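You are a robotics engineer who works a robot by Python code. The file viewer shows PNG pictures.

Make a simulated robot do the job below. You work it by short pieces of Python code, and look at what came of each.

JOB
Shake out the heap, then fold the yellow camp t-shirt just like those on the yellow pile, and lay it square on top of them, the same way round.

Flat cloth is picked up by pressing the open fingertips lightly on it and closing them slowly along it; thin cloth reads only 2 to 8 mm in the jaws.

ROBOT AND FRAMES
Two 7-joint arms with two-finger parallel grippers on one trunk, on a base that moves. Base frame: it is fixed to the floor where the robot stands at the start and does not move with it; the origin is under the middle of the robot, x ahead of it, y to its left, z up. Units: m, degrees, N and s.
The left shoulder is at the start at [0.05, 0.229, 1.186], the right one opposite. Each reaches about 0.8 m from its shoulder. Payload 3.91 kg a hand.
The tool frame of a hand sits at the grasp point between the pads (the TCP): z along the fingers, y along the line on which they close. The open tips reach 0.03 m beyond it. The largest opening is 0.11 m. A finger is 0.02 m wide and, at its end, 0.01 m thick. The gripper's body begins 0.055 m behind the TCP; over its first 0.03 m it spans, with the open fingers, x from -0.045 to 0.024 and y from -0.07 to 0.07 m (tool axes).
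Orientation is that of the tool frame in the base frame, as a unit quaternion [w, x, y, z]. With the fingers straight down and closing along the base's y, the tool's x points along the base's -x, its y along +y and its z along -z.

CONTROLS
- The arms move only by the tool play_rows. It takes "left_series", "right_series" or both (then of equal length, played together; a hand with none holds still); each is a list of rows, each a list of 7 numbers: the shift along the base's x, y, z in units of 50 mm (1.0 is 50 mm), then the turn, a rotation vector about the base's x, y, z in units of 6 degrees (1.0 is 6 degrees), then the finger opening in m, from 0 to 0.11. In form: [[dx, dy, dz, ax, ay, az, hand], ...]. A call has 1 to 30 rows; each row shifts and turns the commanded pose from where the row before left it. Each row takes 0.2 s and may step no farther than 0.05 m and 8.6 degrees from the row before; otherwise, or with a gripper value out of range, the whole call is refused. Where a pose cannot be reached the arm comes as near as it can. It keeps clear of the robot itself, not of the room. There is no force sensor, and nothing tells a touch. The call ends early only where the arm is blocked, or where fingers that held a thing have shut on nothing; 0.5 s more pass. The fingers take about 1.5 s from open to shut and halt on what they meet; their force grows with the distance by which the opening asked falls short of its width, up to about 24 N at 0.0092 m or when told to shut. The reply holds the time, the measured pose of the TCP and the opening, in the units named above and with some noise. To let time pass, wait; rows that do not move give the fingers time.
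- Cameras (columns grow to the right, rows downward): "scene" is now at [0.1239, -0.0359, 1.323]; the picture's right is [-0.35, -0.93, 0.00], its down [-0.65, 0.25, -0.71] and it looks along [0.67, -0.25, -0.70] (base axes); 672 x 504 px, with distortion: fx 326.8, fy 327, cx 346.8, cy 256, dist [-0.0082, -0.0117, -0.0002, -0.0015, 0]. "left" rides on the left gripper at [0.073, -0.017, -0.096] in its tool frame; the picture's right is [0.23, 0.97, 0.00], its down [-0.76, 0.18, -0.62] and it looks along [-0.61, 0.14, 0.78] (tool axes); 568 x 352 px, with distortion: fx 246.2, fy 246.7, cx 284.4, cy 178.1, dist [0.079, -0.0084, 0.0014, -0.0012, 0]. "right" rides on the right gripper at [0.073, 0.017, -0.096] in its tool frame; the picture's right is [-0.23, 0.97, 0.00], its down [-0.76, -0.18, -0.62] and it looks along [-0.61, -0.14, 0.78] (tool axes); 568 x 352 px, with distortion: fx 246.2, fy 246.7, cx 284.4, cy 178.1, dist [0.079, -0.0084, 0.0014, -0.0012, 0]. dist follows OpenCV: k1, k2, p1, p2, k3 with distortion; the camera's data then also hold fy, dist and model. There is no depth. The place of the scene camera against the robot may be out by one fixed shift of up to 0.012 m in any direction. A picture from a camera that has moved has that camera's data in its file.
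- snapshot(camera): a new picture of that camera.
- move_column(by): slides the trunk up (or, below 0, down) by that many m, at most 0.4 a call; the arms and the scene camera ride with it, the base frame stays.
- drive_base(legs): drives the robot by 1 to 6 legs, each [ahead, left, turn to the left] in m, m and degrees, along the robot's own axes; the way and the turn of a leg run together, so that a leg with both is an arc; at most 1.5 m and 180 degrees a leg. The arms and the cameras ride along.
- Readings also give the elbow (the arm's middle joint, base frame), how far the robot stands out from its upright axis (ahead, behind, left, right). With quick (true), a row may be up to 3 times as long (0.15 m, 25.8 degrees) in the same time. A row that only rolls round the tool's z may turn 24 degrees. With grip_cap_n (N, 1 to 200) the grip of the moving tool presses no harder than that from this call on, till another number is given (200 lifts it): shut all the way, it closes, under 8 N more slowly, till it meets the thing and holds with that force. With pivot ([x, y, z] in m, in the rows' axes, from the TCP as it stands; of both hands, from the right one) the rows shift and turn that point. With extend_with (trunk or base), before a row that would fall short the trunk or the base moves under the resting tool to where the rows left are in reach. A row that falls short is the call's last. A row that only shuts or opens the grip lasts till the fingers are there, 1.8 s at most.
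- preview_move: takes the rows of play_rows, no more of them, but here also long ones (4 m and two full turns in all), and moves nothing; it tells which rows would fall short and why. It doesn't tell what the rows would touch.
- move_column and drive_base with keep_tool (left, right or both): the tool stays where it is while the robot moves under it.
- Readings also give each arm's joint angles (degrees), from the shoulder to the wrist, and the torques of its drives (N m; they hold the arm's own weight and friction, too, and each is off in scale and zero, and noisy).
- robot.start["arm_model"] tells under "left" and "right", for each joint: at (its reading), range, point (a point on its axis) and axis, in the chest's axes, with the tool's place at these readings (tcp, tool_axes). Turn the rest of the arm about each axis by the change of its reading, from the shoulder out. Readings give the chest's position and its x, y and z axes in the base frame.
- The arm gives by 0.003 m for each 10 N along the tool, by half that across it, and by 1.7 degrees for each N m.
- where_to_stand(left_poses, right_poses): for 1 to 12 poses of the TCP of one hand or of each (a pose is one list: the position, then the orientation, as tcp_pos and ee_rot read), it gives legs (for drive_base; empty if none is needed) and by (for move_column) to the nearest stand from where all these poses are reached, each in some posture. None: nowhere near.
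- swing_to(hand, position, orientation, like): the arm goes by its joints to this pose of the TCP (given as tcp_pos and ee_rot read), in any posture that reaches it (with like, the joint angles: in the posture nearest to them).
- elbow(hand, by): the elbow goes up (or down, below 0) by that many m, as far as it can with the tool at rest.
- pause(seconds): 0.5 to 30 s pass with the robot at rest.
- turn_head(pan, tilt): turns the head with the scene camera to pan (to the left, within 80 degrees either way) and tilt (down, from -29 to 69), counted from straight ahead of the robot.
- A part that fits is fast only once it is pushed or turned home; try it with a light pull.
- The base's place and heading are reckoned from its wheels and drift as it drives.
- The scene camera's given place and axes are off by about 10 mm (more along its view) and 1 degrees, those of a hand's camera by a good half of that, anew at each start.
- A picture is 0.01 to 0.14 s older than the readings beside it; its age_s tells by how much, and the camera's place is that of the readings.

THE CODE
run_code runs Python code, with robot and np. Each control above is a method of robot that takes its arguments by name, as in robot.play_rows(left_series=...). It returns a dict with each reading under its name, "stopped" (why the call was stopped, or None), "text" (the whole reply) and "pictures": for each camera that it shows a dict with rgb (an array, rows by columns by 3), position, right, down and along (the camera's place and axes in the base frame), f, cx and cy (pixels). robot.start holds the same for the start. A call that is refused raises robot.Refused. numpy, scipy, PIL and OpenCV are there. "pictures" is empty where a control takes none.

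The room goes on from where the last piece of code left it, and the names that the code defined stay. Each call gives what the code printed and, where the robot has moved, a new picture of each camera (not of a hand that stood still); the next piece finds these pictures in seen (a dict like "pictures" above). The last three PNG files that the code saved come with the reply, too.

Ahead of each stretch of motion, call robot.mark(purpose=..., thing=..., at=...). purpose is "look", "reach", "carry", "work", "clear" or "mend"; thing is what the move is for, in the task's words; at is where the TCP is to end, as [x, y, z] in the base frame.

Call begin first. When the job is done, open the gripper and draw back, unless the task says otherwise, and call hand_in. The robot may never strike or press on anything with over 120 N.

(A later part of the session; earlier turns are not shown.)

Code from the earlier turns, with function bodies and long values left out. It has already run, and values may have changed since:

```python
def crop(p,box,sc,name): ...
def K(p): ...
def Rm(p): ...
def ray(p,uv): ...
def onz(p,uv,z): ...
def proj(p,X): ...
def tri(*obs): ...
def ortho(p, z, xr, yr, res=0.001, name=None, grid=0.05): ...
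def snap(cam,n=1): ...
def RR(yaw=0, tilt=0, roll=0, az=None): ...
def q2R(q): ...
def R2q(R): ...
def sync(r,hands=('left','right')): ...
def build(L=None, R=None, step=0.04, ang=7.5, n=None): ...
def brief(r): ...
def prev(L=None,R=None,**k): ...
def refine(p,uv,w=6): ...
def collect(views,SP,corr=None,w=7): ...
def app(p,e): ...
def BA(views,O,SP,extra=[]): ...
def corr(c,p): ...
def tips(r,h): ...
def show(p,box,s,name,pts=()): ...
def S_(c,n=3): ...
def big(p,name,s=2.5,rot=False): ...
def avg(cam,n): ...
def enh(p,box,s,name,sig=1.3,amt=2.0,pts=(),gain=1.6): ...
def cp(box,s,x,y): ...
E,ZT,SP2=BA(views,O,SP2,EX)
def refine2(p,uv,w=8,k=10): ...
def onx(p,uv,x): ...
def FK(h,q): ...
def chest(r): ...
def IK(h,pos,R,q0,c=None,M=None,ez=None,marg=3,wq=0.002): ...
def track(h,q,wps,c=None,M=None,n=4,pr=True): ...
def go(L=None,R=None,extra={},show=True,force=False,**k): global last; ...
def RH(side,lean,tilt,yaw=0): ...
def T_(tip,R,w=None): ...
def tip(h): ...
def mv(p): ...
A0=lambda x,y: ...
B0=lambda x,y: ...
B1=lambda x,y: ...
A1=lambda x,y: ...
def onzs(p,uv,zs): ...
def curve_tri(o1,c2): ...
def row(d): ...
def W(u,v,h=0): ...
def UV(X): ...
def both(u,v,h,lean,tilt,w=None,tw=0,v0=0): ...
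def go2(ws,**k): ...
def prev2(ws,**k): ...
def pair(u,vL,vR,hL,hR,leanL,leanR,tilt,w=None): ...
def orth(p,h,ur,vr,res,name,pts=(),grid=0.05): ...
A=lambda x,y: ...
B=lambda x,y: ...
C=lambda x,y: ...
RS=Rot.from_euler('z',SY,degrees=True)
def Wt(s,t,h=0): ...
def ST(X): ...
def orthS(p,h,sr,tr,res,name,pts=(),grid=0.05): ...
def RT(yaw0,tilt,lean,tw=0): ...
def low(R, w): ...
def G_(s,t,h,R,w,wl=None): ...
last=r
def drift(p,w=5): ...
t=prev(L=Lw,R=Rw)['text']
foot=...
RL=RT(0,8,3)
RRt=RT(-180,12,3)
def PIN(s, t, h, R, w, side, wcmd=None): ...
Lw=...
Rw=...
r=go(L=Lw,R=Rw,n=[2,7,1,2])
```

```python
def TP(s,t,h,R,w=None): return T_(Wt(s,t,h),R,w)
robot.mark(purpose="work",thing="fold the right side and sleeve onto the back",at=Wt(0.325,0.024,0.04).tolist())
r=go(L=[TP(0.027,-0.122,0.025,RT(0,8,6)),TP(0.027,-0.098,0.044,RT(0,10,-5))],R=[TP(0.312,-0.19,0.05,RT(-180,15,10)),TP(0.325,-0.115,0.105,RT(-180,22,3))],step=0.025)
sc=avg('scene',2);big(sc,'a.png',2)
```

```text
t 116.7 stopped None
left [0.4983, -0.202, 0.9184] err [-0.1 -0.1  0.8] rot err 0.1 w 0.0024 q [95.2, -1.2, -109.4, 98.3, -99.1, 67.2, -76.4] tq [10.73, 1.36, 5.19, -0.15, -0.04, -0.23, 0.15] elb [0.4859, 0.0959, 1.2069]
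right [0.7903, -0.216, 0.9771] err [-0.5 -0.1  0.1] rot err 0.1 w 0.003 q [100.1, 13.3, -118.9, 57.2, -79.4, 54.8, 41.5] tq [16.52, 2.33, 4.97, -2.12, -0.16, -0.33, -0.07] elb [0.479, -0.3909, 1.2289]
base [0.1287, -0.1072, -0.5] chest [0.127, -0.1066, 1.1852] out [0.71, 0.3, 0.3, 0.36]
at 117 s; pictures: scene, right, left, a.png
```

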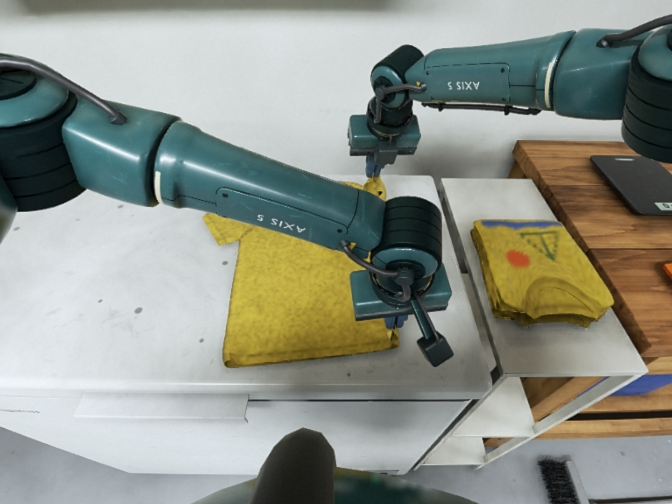

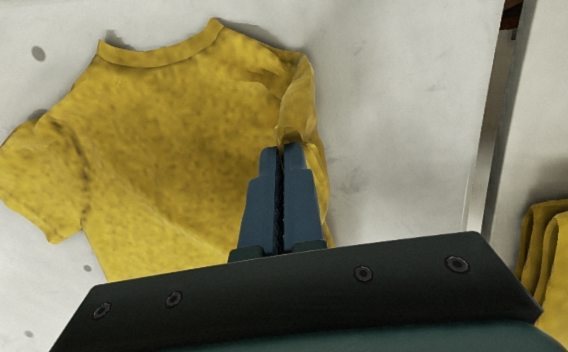

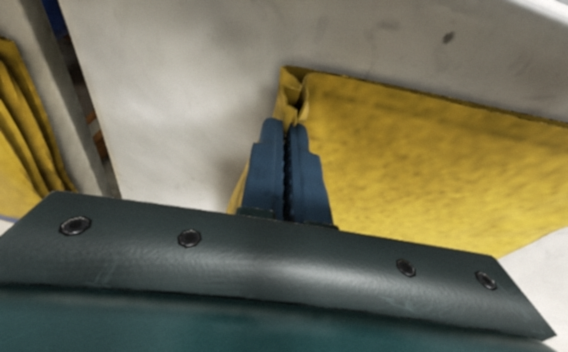

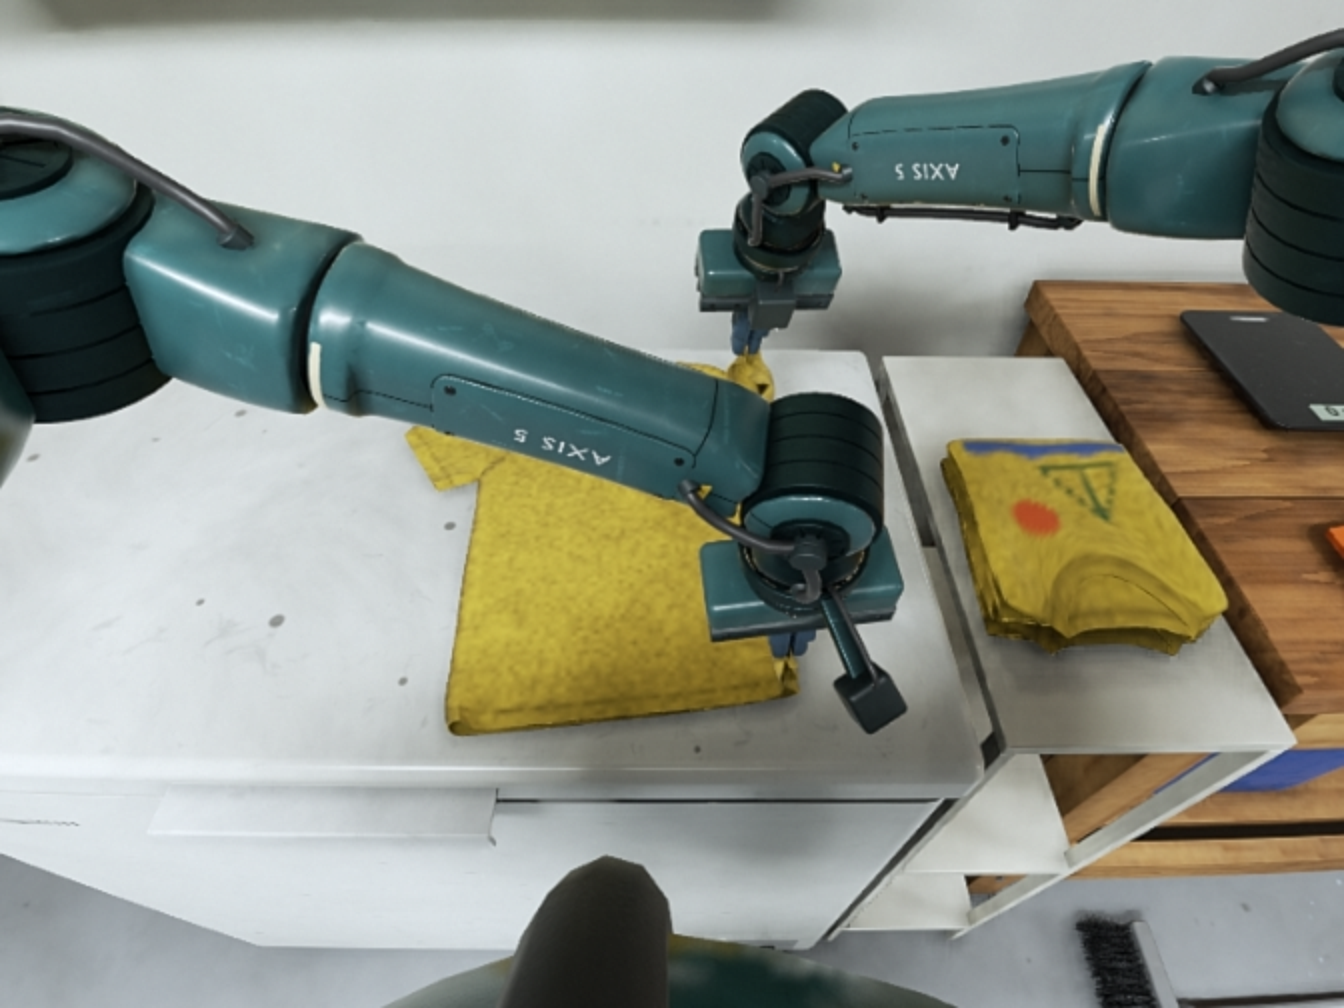

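```python
le=avg('left',4);ri=avg('right',3);sc=avg('scene',3)
enh(le,(230,40,370,150),8,'a.png',amt=1.5,gain=1.3)
enh(sc,(365,305,425,360),14,'c.png',sig=0.9,amt=0.8,gain=1.3)
_=orthS(ri,0.006,(0.15,0.48),(-0.22,0.28),0.0005,'b.png')
print(ST(onz(le,[(283,67),(305,72),(400,93)],ZT+0.004)))
```

```text
[[ 0.0072 -0.1064  0.004 ]
 [ 0.0065 -0.0926  0.004 ]
 [ 0.0043 -0.0318  0.004 ]]
at 117 s; pictures: a.png, c.png, b.png
```

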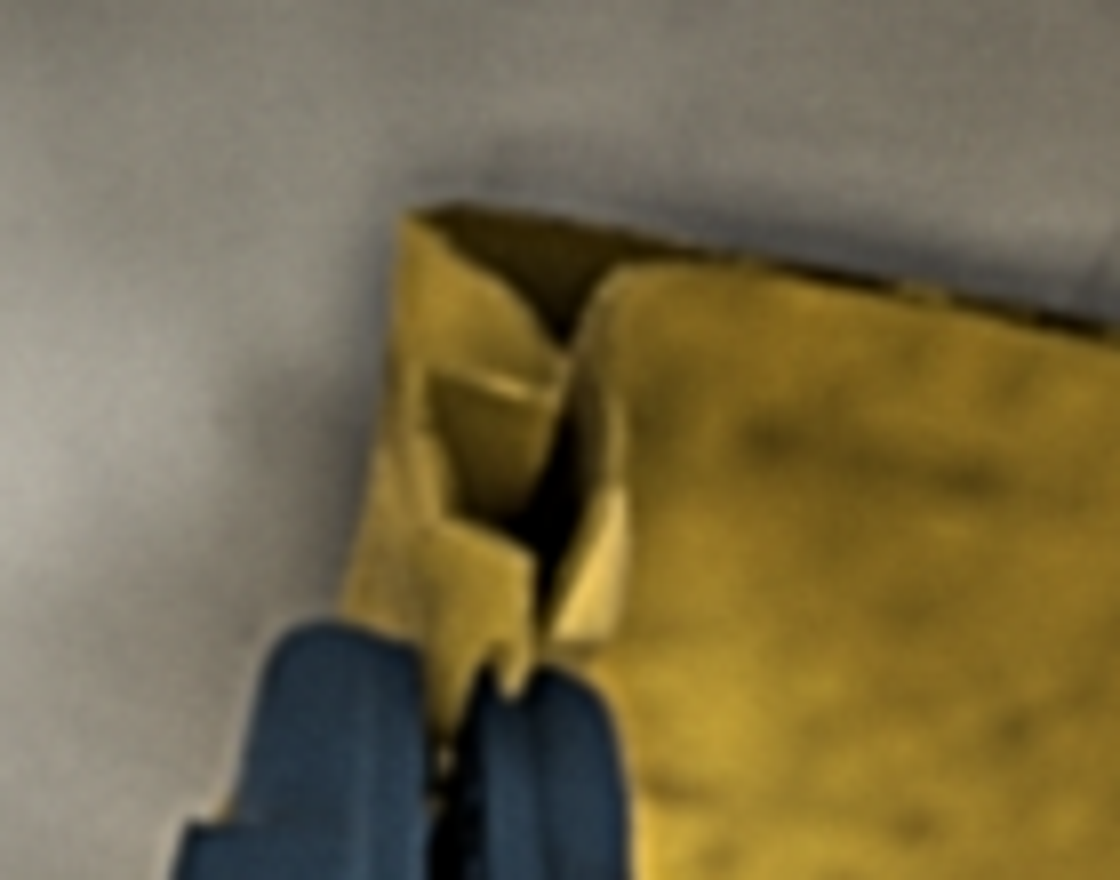

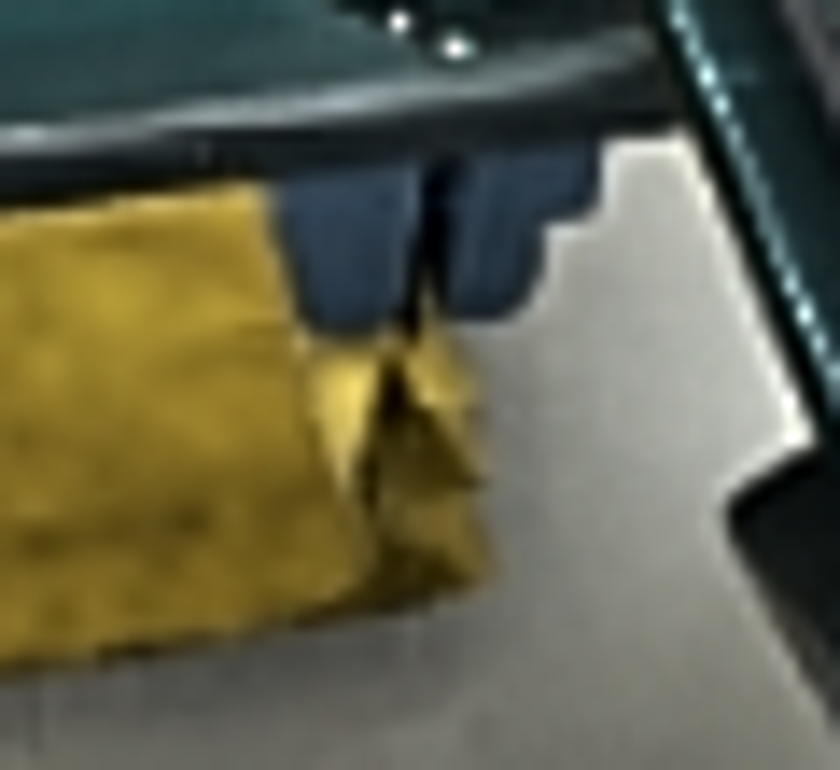

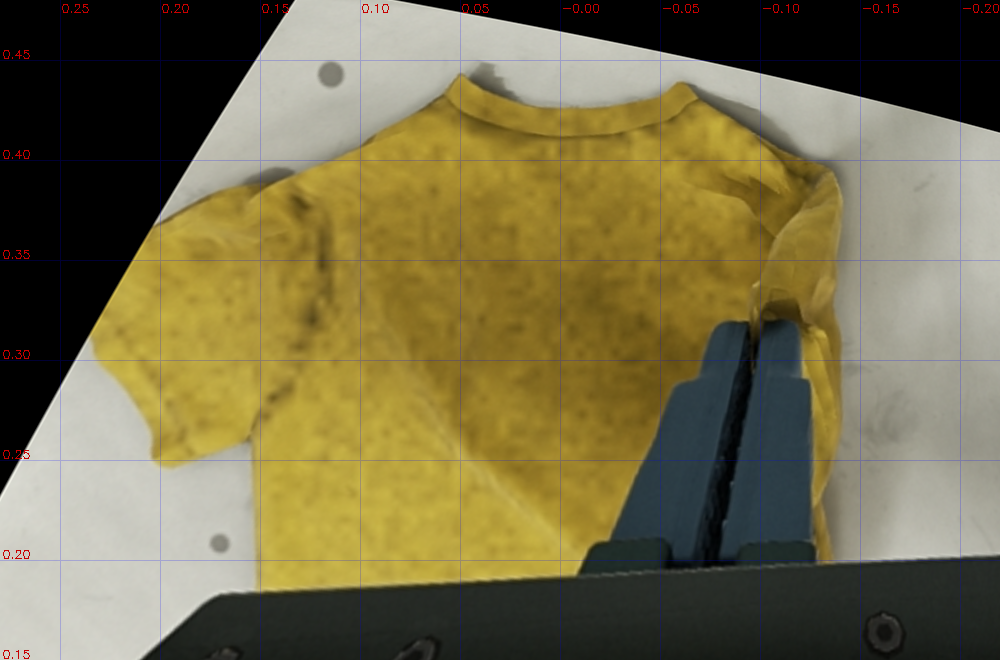

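```python
r=go(L=[TP(0.027,-0.06,0.04,RT(0,10,-15)),TP(0.027,-0.032,0.021,RT(0,10,-25))],R=[TP(0.328,-0.03,0.085,RT(-180,30,0)),TP(0.328,0.032,0.026,RT(-180,36,0))],step=0.025)
le=avg('left',2);ri=avg('right',2);sc=avg('scene',2)
_=orthS(ri,0.008,(0.15,0.48),(-0.22,0.28),0.0005,'b.png')
_=orthS(le,0.008,(-0.03,0.3),(-0.22,0.18),0.0005,'a.png')
```

```text
t 119.4 stopped None
left [0.497, -0.1264, 0.8921] err [-0.  -0.6  0.1] rot err 0.4 w 0.0024 q [89.1, 24.0, -113.8, 116.1, -117.9, 45.9, -77.2] tq [11.22, 0.4, 4.9, 1.16, -0.09, -0.43, 0.17] elb [0.468, 0.231, 1.1739]
right [0.7833, -0.0671, 0.8941] err [-0.5  0.4 -0.4] rot err 0.2 w 0.003 q [88.1, -9.7, -124.3, 44.8, -103.5, 46.3, 70.3] tq [16.58, 2.14, 3.68, -1.93, -0.41, -0.19, -0.03] elb [0.479, -0.2682, 1.165]
base [0.1287, -0.1072, -0.5] chest [0.1271, -0.1066, 1.1868] out [0.68, 0.3, 0.4, 0.3]
at 119 s; pictures: scene, right, left, b.png, a.png
```

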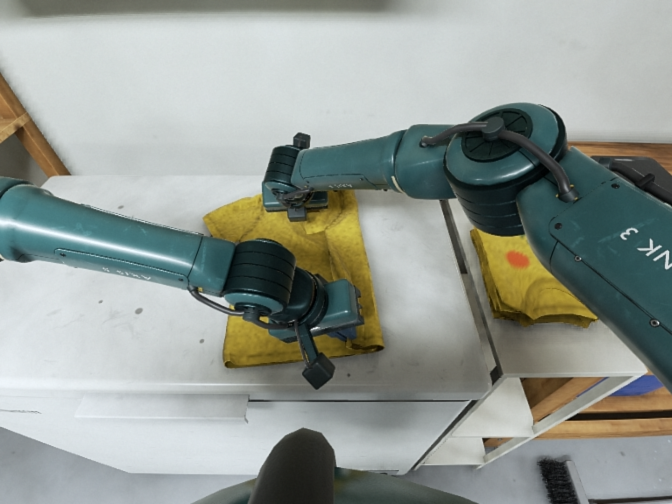

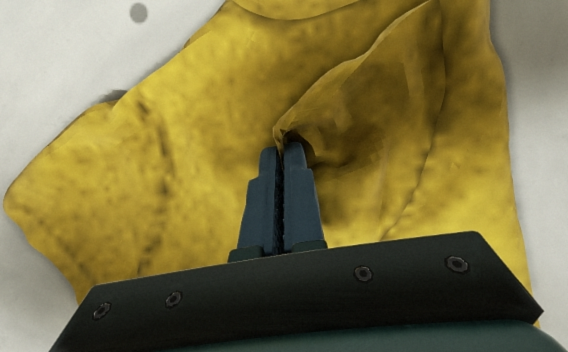

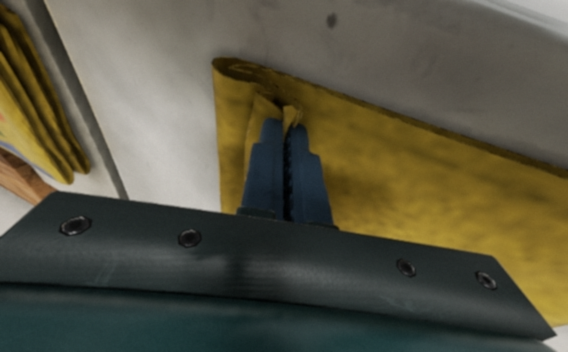

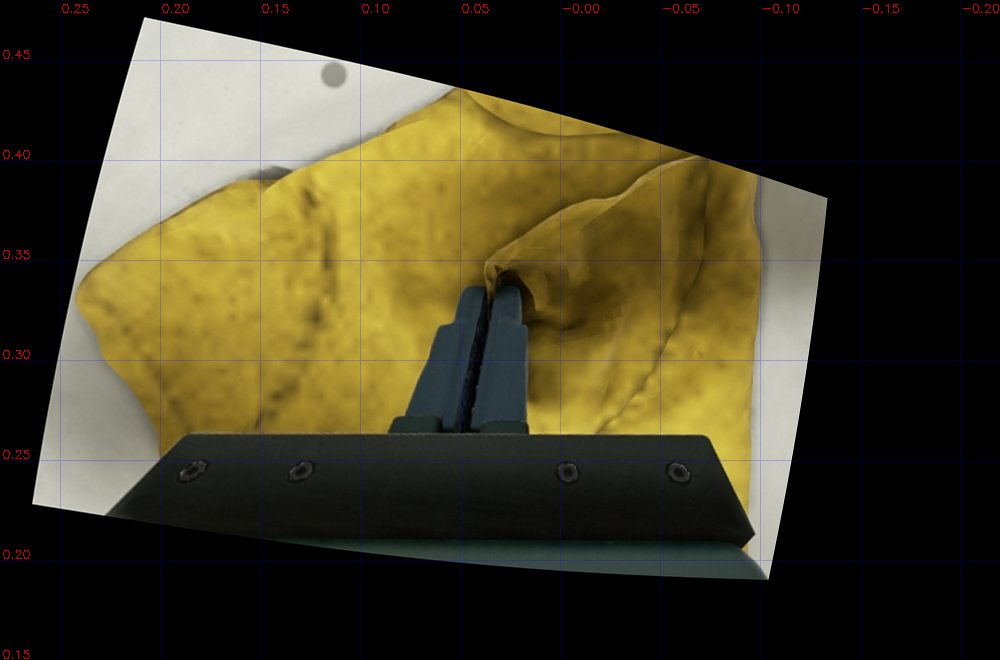

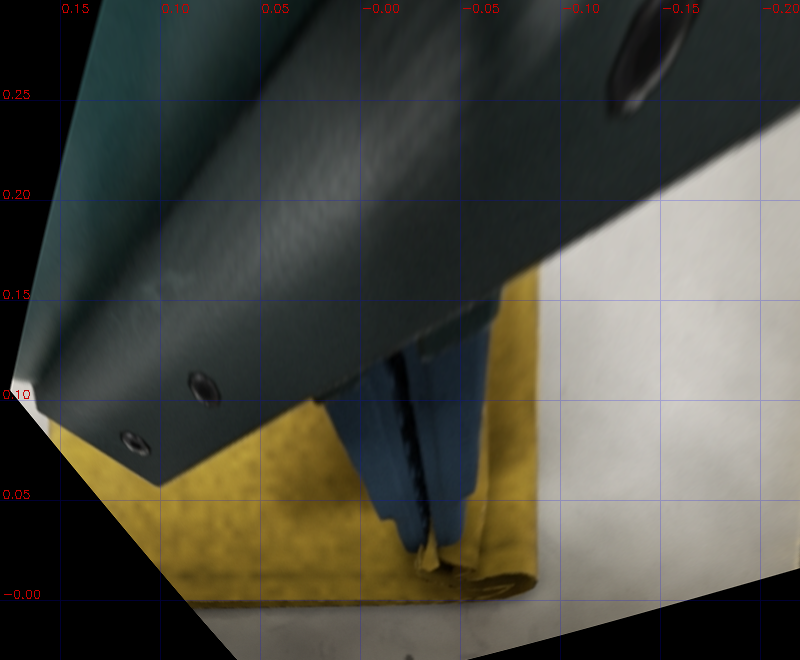

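```python
Lw=[TP(0.027,-0.032,0.018,RT(0,10,-25)),TP(0.027,-0.022,0.018,RT(0,10,-25),0.018),TP(0.027,-0.004,0.022,RT(0,10,-25),0.024),TP(0.035,0.025,0.06,RT(0,10,-20),0.03),TP(0.14,0.19,0.10,RT(0,12,-10),0.036)]
Rw=[TP(0.328,0.042,0.022,RT(-180,37,0)),TP(0.328,0.051,0.022,RT(-180,38,2),0.018),TP(0.326,0.068,0.025,RT(-180,39,5),0.024),TP(0.315,0.07,0.065,RT(-180,38,5),0.03),TP(0.20,-0.12,0.12,RT(-180,22,8),0.036)]
robot.mark(purpose="clear",thing="right side of the t-shirt",at=Rw[-1][0].tolist())
r=go(L=Lw,R=Rw,n=[2,3,2,2,0])
if r is not None:
    sc=avg('scene',3);_=orthS(sc,0.008,(-0.06,0.48),(-0.3,0.3),0.0006,'a.png')
```

```text
t 123.1 stopped None
left [0.6029, 0.0917, 0.9738] err [-0.4  0.3  0.7] rot err 0.3 w 0.0362 q [107.6, 50.4, -117.8, 109.1, -88.8, 58.1, -122.5] tq [11.06, -1.18, 4.67, -0.43, -0.12, -0.4, 0.17] elb [0.383, 0.35, 1.241]
right [0.6655, -0.2272, 0.9916] err [-0.6 -0.6 -0.1] rot err 0.3 w 0.0359 q [107.3, 33.6, -116.8, 98.9, -95.3, 53.7, 64.8] tq [13.02, 1.54, 6.21, -1.07, -0.33, -0.22, 0.01] elb [0.4351, -0.4929, 1.2569]
base [0.1287, -0.1072, -0.5] chest [0.1268, -0.1062, 1.1862] out [0.59, 0.3, 0.53, 0.46]
at 123 s; pictures: scene, right, left, a.png
```

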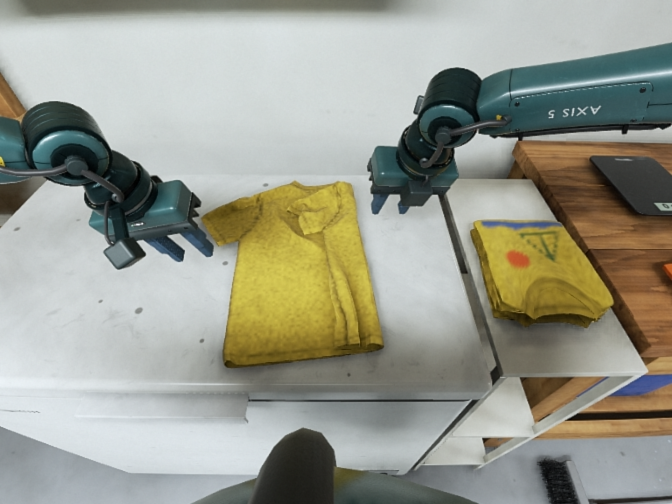

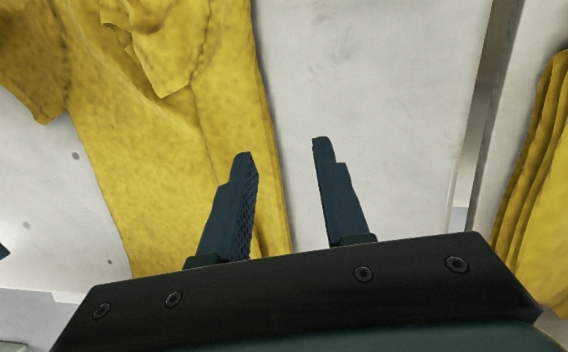

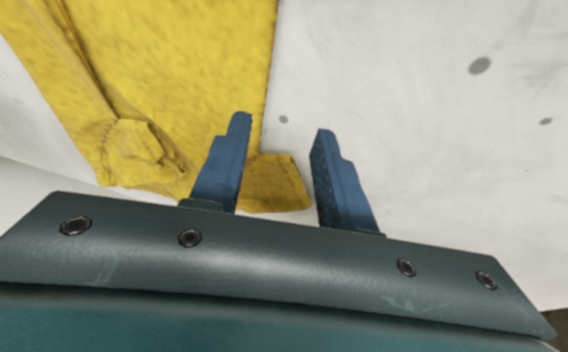

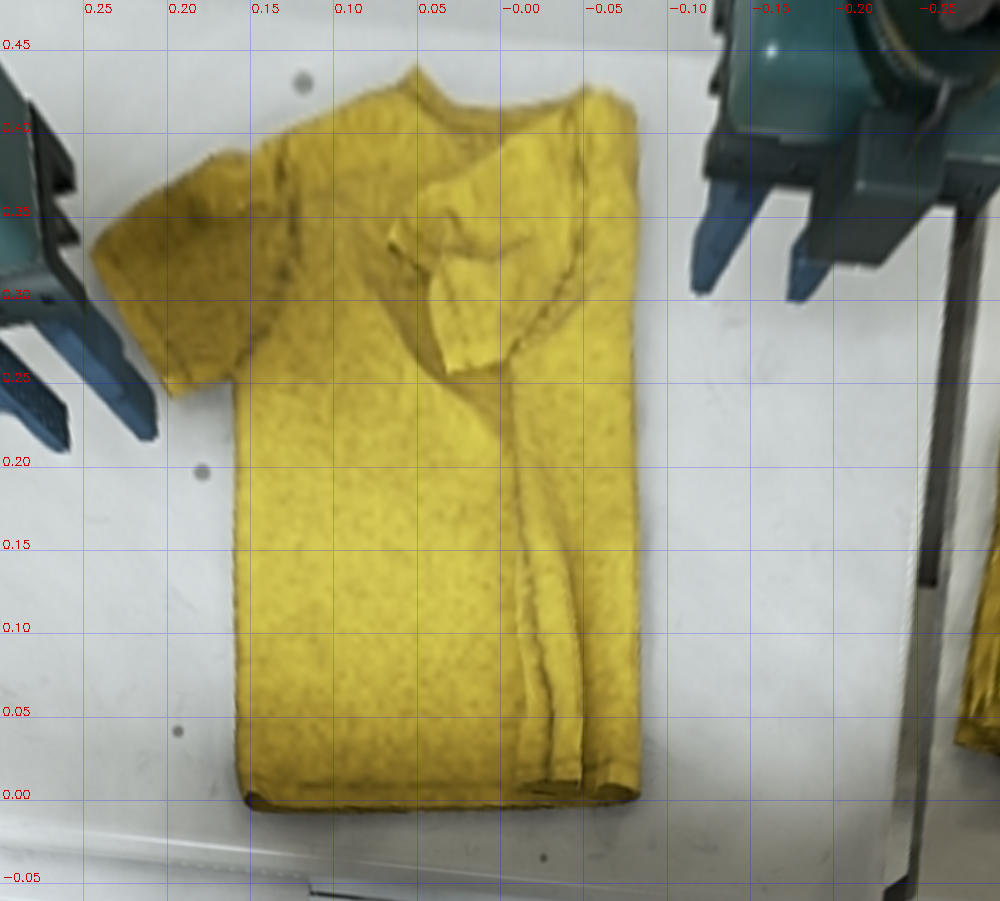

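```python
Lw=[PIN(0.27,0.21,0.07,RT(0,15,-8),0.04,-1),PIN(0.324,0.212,0.035,RT(0,17,-8),0.04,-1),PIN(0.324,0.212,0.004,RT(0,17,-8),0.04,-1),PIN(0.324,0.212,0.004,RT(0,17,-13),0.008,-1),TP(0.325,0.115,0.105,RT(0,24,-3)),TP(0.325,-0.025,0.03,RT(0,36,0)),TP(0.325,-0.05,0.03,RT(0,38,-5))]
Rw=[PIN(0.08,0.0,0.09,RT(-180,12,-3),0.036,-1),PIN(0.023,0.128,0.035,RT(-180,8,-8),0.036,-1),PIN(0.023,0.128,0.004,RT(-180,8,-8),0.036,-1),PIN(0.023,0.128,0.004,RT(-180,8,-12),0.008,-1),TP(0.023,0.1,0.044,RT(-180,10,5)),TP(0.023,0.045,0.021,RT(-180,10,25)),TP(0.023,0.02,0.021,RT(-180,10,25))]
t=prev(L=Lw,R=Rw)['text']
_=track('left',last['left_joint angles'],Lw);_=track('right',last['right_joint angles'],Rw)
if 'every row' in t:
    robot.mark(purpose="reach",thing="left sleeve and hem corner of the t-shirt",at=Lw[2][0].tolist())
    r=go(L=Lw[:2],R=Rw[:2])
    le=avg('left',3);ri=avg('right',3)
    _=orthS(ri,0.004,(-0.04,0.09),(0.07,0.22),0.0002,'a.png',pts=foot(Rw[2]),grid=0.02)
    _=orthS(le,0.004,(0.26,0.39),(0.15,0.30),0.0002,'b.png',pts=foot(Lw[2]),grid=0.02)
```

```text
every row is in reach
   [0.732 0.133 0.943] [  97.3   38.4 -114.3   74.5  -81.    55.8 -145.3] (0, 0) elb [0.431 0.3   1.21 ] wr [0.682 0.159 1.125]
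   [0.785 0.137 0.908] [  89.2   29.2 -111.3   54.1  -77.    53.5 -156.8] (0, 0) elb [0.457 0.257 1.175] wr [0.729 0.162 1.088]
   [0.785 0.137 0.877] [  85.7   27.7 -111.3   51.   -77.    50.8 -158.2] (0, 0) elb [0.46  0.249 1.158] wr [0.729 0.162 1.057]
   [0.784 0.123 0.878] [  84.1   28.2 -108.1   50.5  -73.4   50.3 -162.4] (0, 0) elb [0.458 0.251 1.151] wr [0.729 0.165 1.055]
   [0.784 0.017 0.977] [  99.4   18.1 -116.    63.7  -87.8   54.9 -130.9] (0, 0) elb [0.475 0.201 1.227] wr [0.707 0.025 1.15 ]
   [ 0.782 -0.125  0.898] [  89.1   -5.2 -122.    50.5 -107.7   48.7 -105.3] (0, 0) elb [0.484 0.077 1.171] wr [ 0.67  -0.127  1.052]
   [ 0.782 -0.147  0.898] [  88.4   -5.7 -121.6   50.9 -110.3   43.9 -103.2] (0, 0) elb [0.484 0.074 1.167] wr [ 0.665 -0.133  1.047]
   [ 0.548 -0.086  0.965] [ 106.8    6.2 -114.1  100.1  -89.2   68.7   91.2] (0, 0) elb [ 0.475 -0.351  1.268] wr [ 0.508 -0.077  1.15 ]
   [0.49  0.043 0.908] [  88.5  -18.3 -106.1   76.3  -95.2   83.    94.9] (0, 0) elb [ 0.465 -0.221  1.173] wr [0.463 0.069 1.094]
   [0.49  0.043 0.877] [  85.2  -19.1 -109.1   74.1  -97.3   80.4   94.8] (0, 0) elb [ 0.462 -0.217  1.156] wr [0.463 0.069 1.063]
   [0.49  0.032 0.878] [  85.8  -19.6 -109.9   73.7  -96.1   83.6   94.7] (0, 0) elb [ 0.461 -0.214  1.158] wr [0.463 0.07  1.062]
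   [ 0.49  -0.009  0.918] [  90.    -0.2 -104.9   99.3 -103.6   72.   101. ] (0, 0) elb [ 0.486 -0.316  1.181] wr [ 0.457 -0.027  1.104]
   [ 0.492 -0.074  0.892] [  83.1   23.8 -107.3  115.  -117.8   50.6   96.5] (0, 0) elb [ 0.464 -0.444  1.145] wr [ 0.464 -0.155  1.062]
   [ 0.492 -0.099  0.892] [  83.7   28.6 -108.2  117.6 -117.5   49.4   94.3] (0, 0) elb [ 0.455 -0.468  1.149] wr [ 0.464 -0.18   1.062]
t 125.5 stopped None
left [0.7845, 0.1362, 0.9083] err [-0.  -0.4  0.4] rot err 0.3 w 0.0392 q [89.7, 29.3, -111.7, 54.2, -76.2, 53.6, -157.2] tq [15.82, 0.86, 3.7, -0.82, -0.02, -0.53, 0.18] elb [0.4579, 0.2572, 1.1761]
right [0.489, 0.0439, 0.9076] err [-0.8  0.5  0.1] rot err 0.2 w 0.0359 q [94.8, -20.3, -111.8, 76.5, -87.5, 77.1, 95.3] tq [11.58, 3.03, 5.18, -0.48, -0.1, 0.16, 0.02] elb [0.4612, -0.2109, 1.2008]
base [0.1287, -0.1072, -0.5] chest [0.1272, -0.1065, 1.1843] out [0.68, 0.3, 0.43, 0.3]
at 125 s; pictures: scene, right, left, a.png, b.png
```

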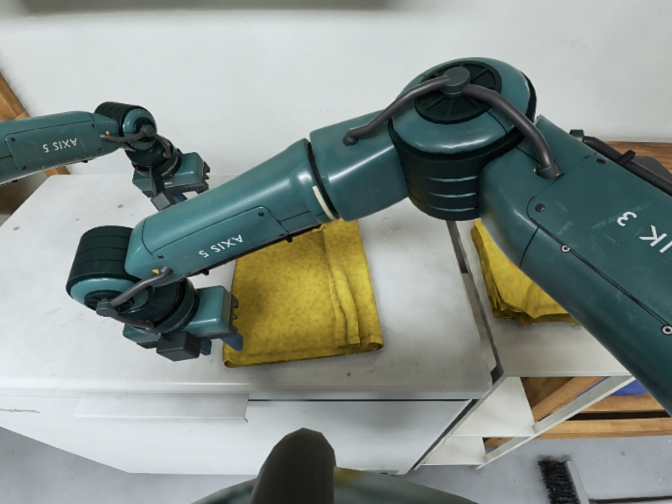

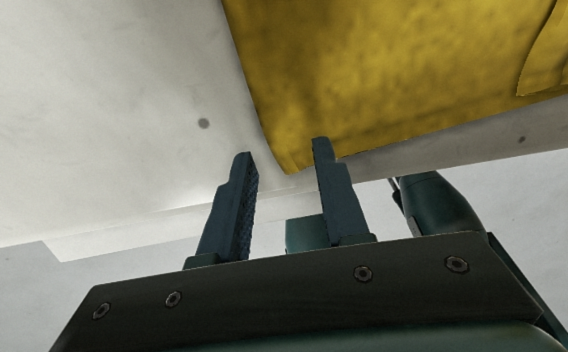

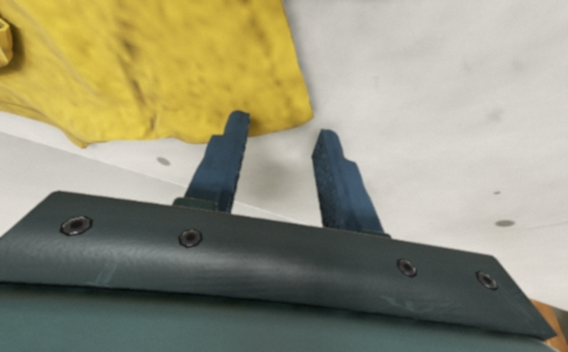

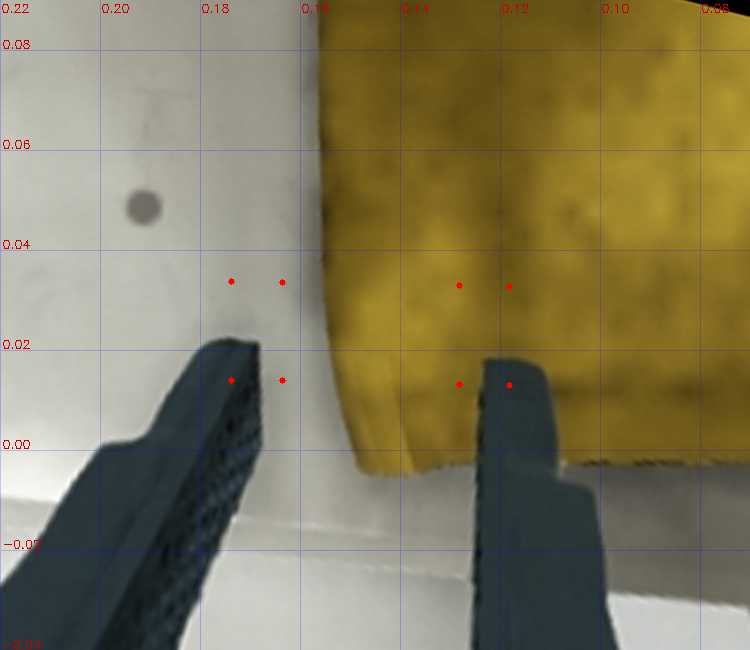

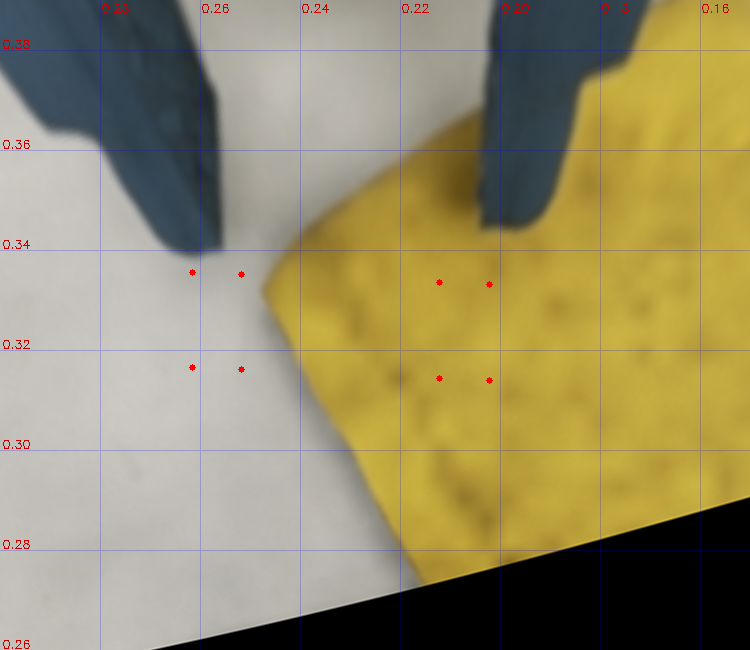

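```python
Lw=[PIN(0.331,0.212,0.012,RT(0,17,-8),0.04,-1),PIN(0.331,0.212,0.003,RT(0,17,-8),0.04,-1)]
Rw=[PIN(0.025,0.125,0.013,RT(-180,8,-8),0.036,-1),PIN(0.025,0.125,0.005,RT(-180,8,-8),0.036,-1)]
r=go(L=Lw,R=Rw,n=[2,2])
for h in('left','right'): print(h,'tips over lid mm',((tips(r,h)[:,2]-ZT)*1000).round(1))
Lw=[PIN(0.331,0.212,0.003,RT(0,17,-13),0.008,-1),PIN(0.331,0.212,0.004,RT(0,17,-13),0.006,-1,0.0),None]
Rw=[PIN(0.025,0.125,0.005,RT(-180,8,-11),0.008,-1),PIN(0.025,0.125,0.006,RT(-180,8,-11),0.006,-1,0.0),None]
r=go(L=Lw,R=Rw,n=[7,1,2])
```

```text
t 126.5 stopped None
left [0.7908, 0.1371, 0.8835] err [-0.7  0.4  7.6] rot err 0.3 w 0.0389 q [85.7, 26.2, -111.1, 47.6, -75.2, 51.8, -160.7] tq [9.96, -0.1, 1.38, -0.47, 0.13, -0.78, 0.23] elb [0.463, 0.2419, 1.157]
right [0.4912, 0.0407, 0.8865] err [-0.7  0.3  9. ] rot err 0.9 w 0.0351 q [89.6, -19.2, -111.6, 75.5, -93.0, 77.1, 95.4] tq [4.36, 1.18, 0.38, 1.06, 0.34, -0.45, 0.02] elb [0.463, -0.217, 1.177]
base [0.1287, -0.1072, -0.5] chest [0.1246, -0.1073, 1.1859] out [0.69, 0.3, 0.41, 0.3]
left tips over lid mm [16.4 10.5 17.7 11.8 11.3  5.4 10.   4.1]
right tips over lid mm [ 9.2 12.2  7.9 10.9 13.6 16.6 14.9 17.9]
t 128.8 stopped None
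left [0.7911, 0.125, 0.8817] err [-0.3  2.6  3.3] rot err 0.3 w 0.0027 q [84.1, 26.8, -107.8, 47.5, -72.2, 51.2, -164.1] tq [12.81, -1.79, 2.7, 1.45, 0.71, -0.39, 0.21] elb [0.4611, 0.2449, 1.15]
right [0.4902, 0.0319, 0.885] err [-1.8  4.8  4.8] rot err 1.2 w 0.0038 q [90.0, -19.0, -112.1, 76.2, -92.1, 78.9, 95.6] tq [8.39, 4.17, -0.05, -0.14, 0.22, 1.83, -0.15] elb [0.4641, -0.218, 1.178]
base [0.1288, -0.1072, -0.5] chest [0.126, -0.1056, 1.1853] out [0.69, 0.3, 0.42, 0.3]
at 129 s; pictures: scene, right, left
```

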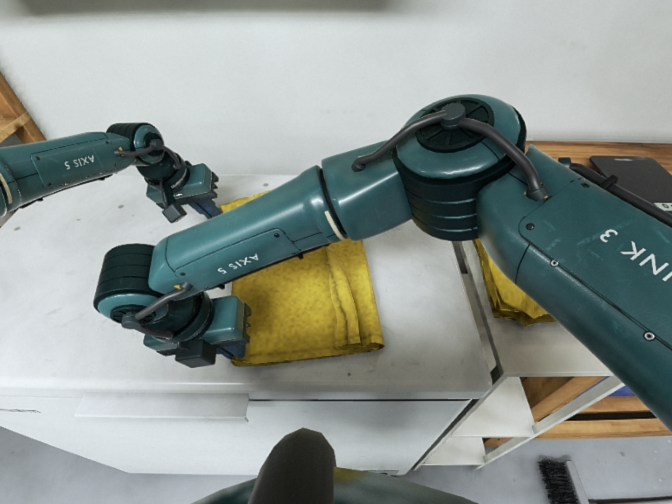

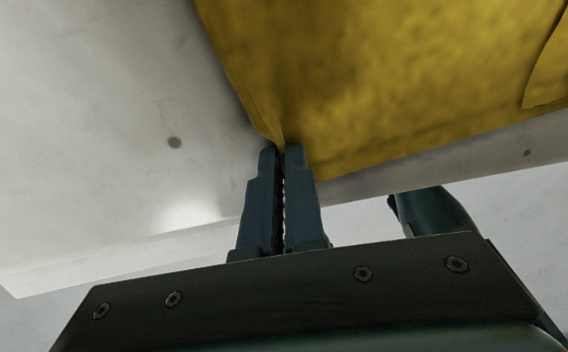

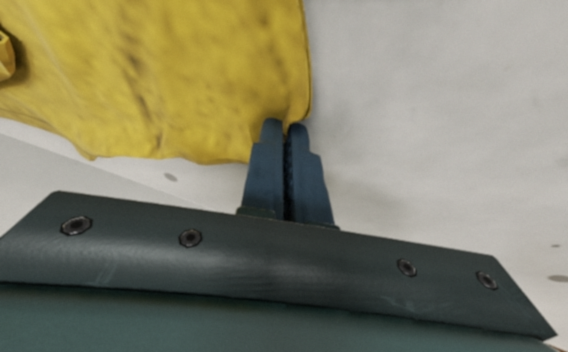

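```python
robot.mark(purpose="work",thing="fold the left side and sleeve onto the back",at=Wt(0.33,-0.02,0.055).tolist())
Lw=[TP(0.331,0.2,0.05,RT(0,19,-9)),TP(0.331,0.12,0.105,RT(0,24,-3)),TP(0.331,0.04,0.09,RT(0,30,0)),TP(0.331,-0.02,0.034,RT(0,36,0))]
Rw=[TP(0.025,0.124,0.028,RT(-180,8,-6)),TP(0.025,0.103,0.045,RT(-180,10,5)),TP(0.025,0.075,0.041,RT(-180,10,15)),TP(0.025,0.054,0.025,RT(-180,10,25))]
r=go(L=Lw,R=Rw,step=0.025)
le=avg('left',2);ri=avg('right',2);sc=avg('scene',2)
_=orthS(le,0.010,(0.22,0.48),(-0.18,0.22),0.0005,'b.png')
_=orthS(ri,0.012,(-0.03,0.2),(-0.15,0.2),0.0005,'a.png')
_=orthS(sc,0.008,(-0.06,0.48),(-0.3,0.3),0.0006,'c.png')
```

```text
t 132.1 stopped None
left [0.7883, -0.1196, 0.9037] err [ 0.3 -0.2  1.2] rot err 0.2 w 0.0027 q [90.4, -5.7, -124.6, 49.3, -104.1, 47.3, -106.5] tq [15.72, 0.75, 2.86, -2.38, -0.26, -0.4, 0.11] elb [0.4839, 0.074, 1.178]
right [0.492, -0.0663, 0.8958] err [-1.5 -1.  -0.2] rot err 0.2 w 0.003 q [87.9, 21.0, -111.6, 114.3, -116.1, 46.8, 99.7] tq [11.82, 1.81, 6.15, 1.84, -0.24, -0.18, 0.03] elb [0.4719, -0.4301, 1.1691]
base [0.1287, -0.1072, -0.5] chest [0.127, -0.106, 1.1871] out [0.69, 0.3, 0.3, 0.38]
at 132 s; pictures: scene, right, left, b.png, a.png, c.png
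```

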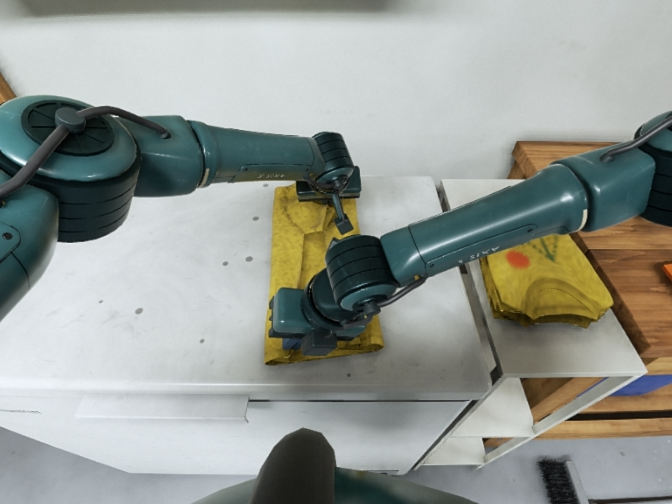

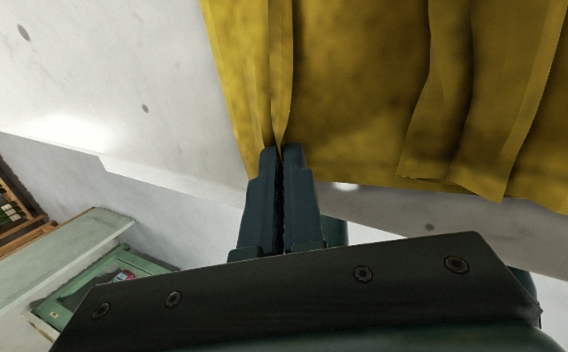

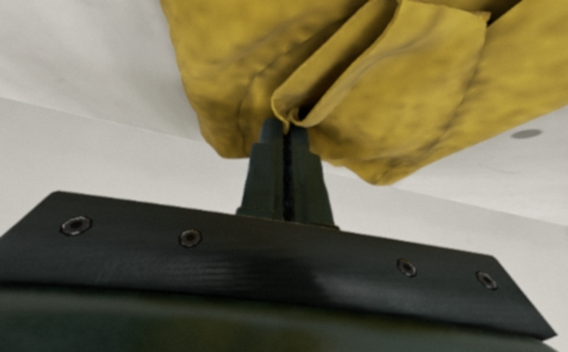

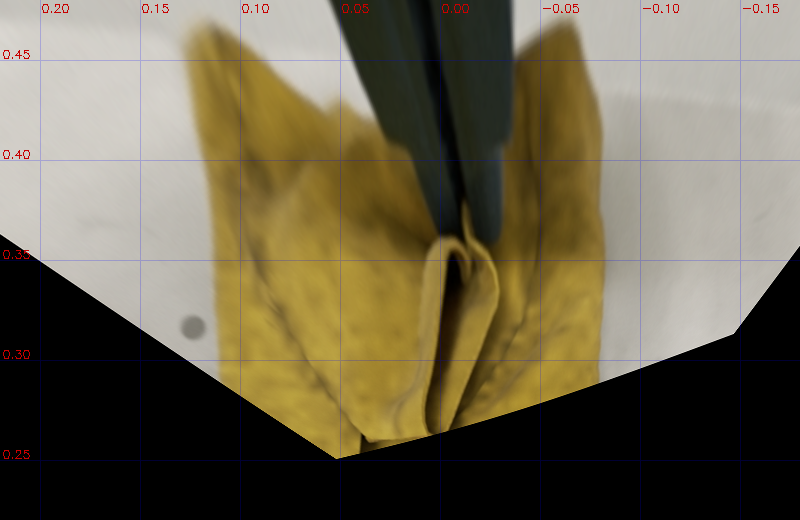

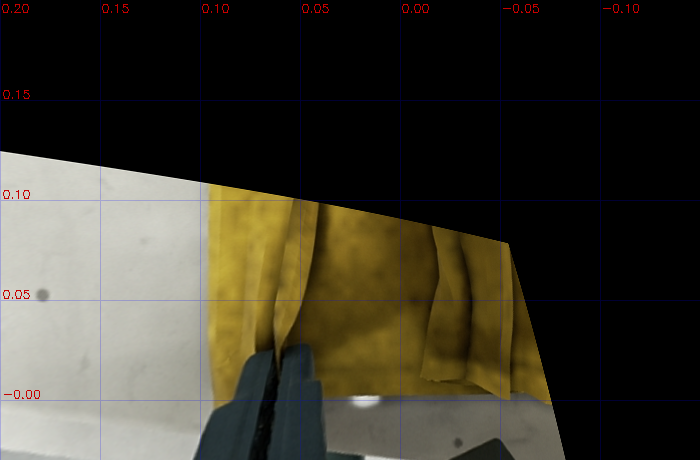

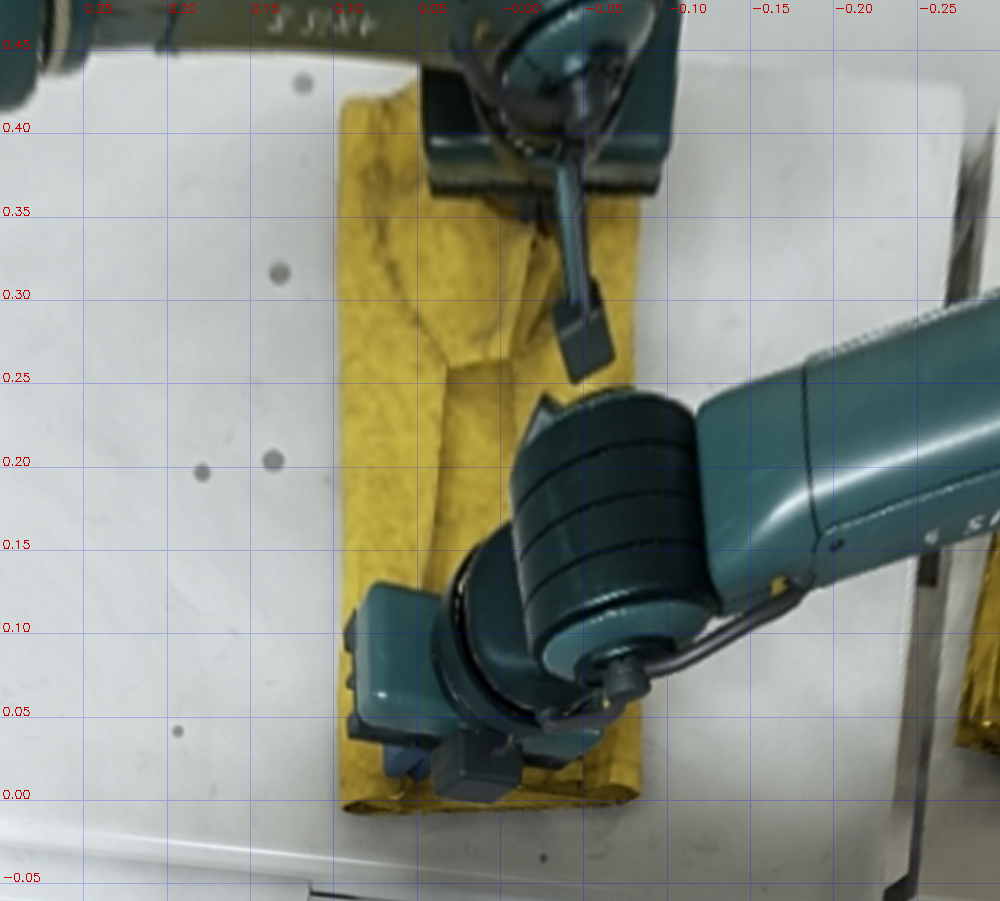

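```python
Lw=[TP(0.331,-0.021,0.028,RT(0,36,0)),TP(0.331,-0.03,0.028,RT(0,37,-2),0.018),TP(0.329,-0.043,0.034,RT(0,38,-4),0.024),TP(0.32,-0.045,0.07,RT(0,36,-4),0.03),TP(0.27,0.15,0.11,RT(45,28,-8),0.04)]
Rw=[TP(0.025,0.053,0.022,RT(-180,10,25)),TP(0.025,0.044,0.023,RT(-180,10,25),0.018),TP(0.025,0.028,0.028,RT(-180,10,25),0.024),TP(0.03,0.0,0.065,RT(-180,10,20),0.03),TP(0.19,-0.16,0.11,RT(-135,22,10),0.04)]
robot.mark(purpose="clear",thing="left side of the t-shirt",at=Lw[-1][0].tolist())
r=go(L=Lw,R=Rw,n=[1,3,2,2,0])
if r is not None:
    sc=avg('scene',5);sc15=sc;_=orthS(sc,0.010,(-0.06,0.48),(-0.2,0.2),0.0005,'a.png')
    enh(sc,(250,165,400,380),5,'b.png',sig=0.9,amt=0.8,gain=1.3)
```

```text
t 136.3 stopped None
left [0.7267, 0.0533, 0.9807] err [ 0.2 -0.   0.3] rot err 0.2 w 0.0389 q [105.5, 33.8, -119.9, 88.8, -97.6, 47.1, -74.6] tq [13.41, -0.62, 5.1, -1.64, -0.23, -0.46, 0.14] elb [0.4389, 0.2802, 1.2471]
right [0.6564, -0.2688, 0.9821] err [-0.8 -1.   0.5] rot err 0.2 w 0.0402 q [106.0, 42.1, -116.5, 102.4, -95.7, 52.2, 14.3] tq [13.28, 0.53, 6.67, -0.53, -0.23, -0.18, 0.03] elb [0.4108, -0.5311, 1.243]
base [0.1287, -0.1072, -0.5] chest [0.1268, -0.1062, 1.1849] out [0.64, 0.3, 0.46, 0.49]
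at 136 s; pictures: scene, right, left, a.png, b.png
```

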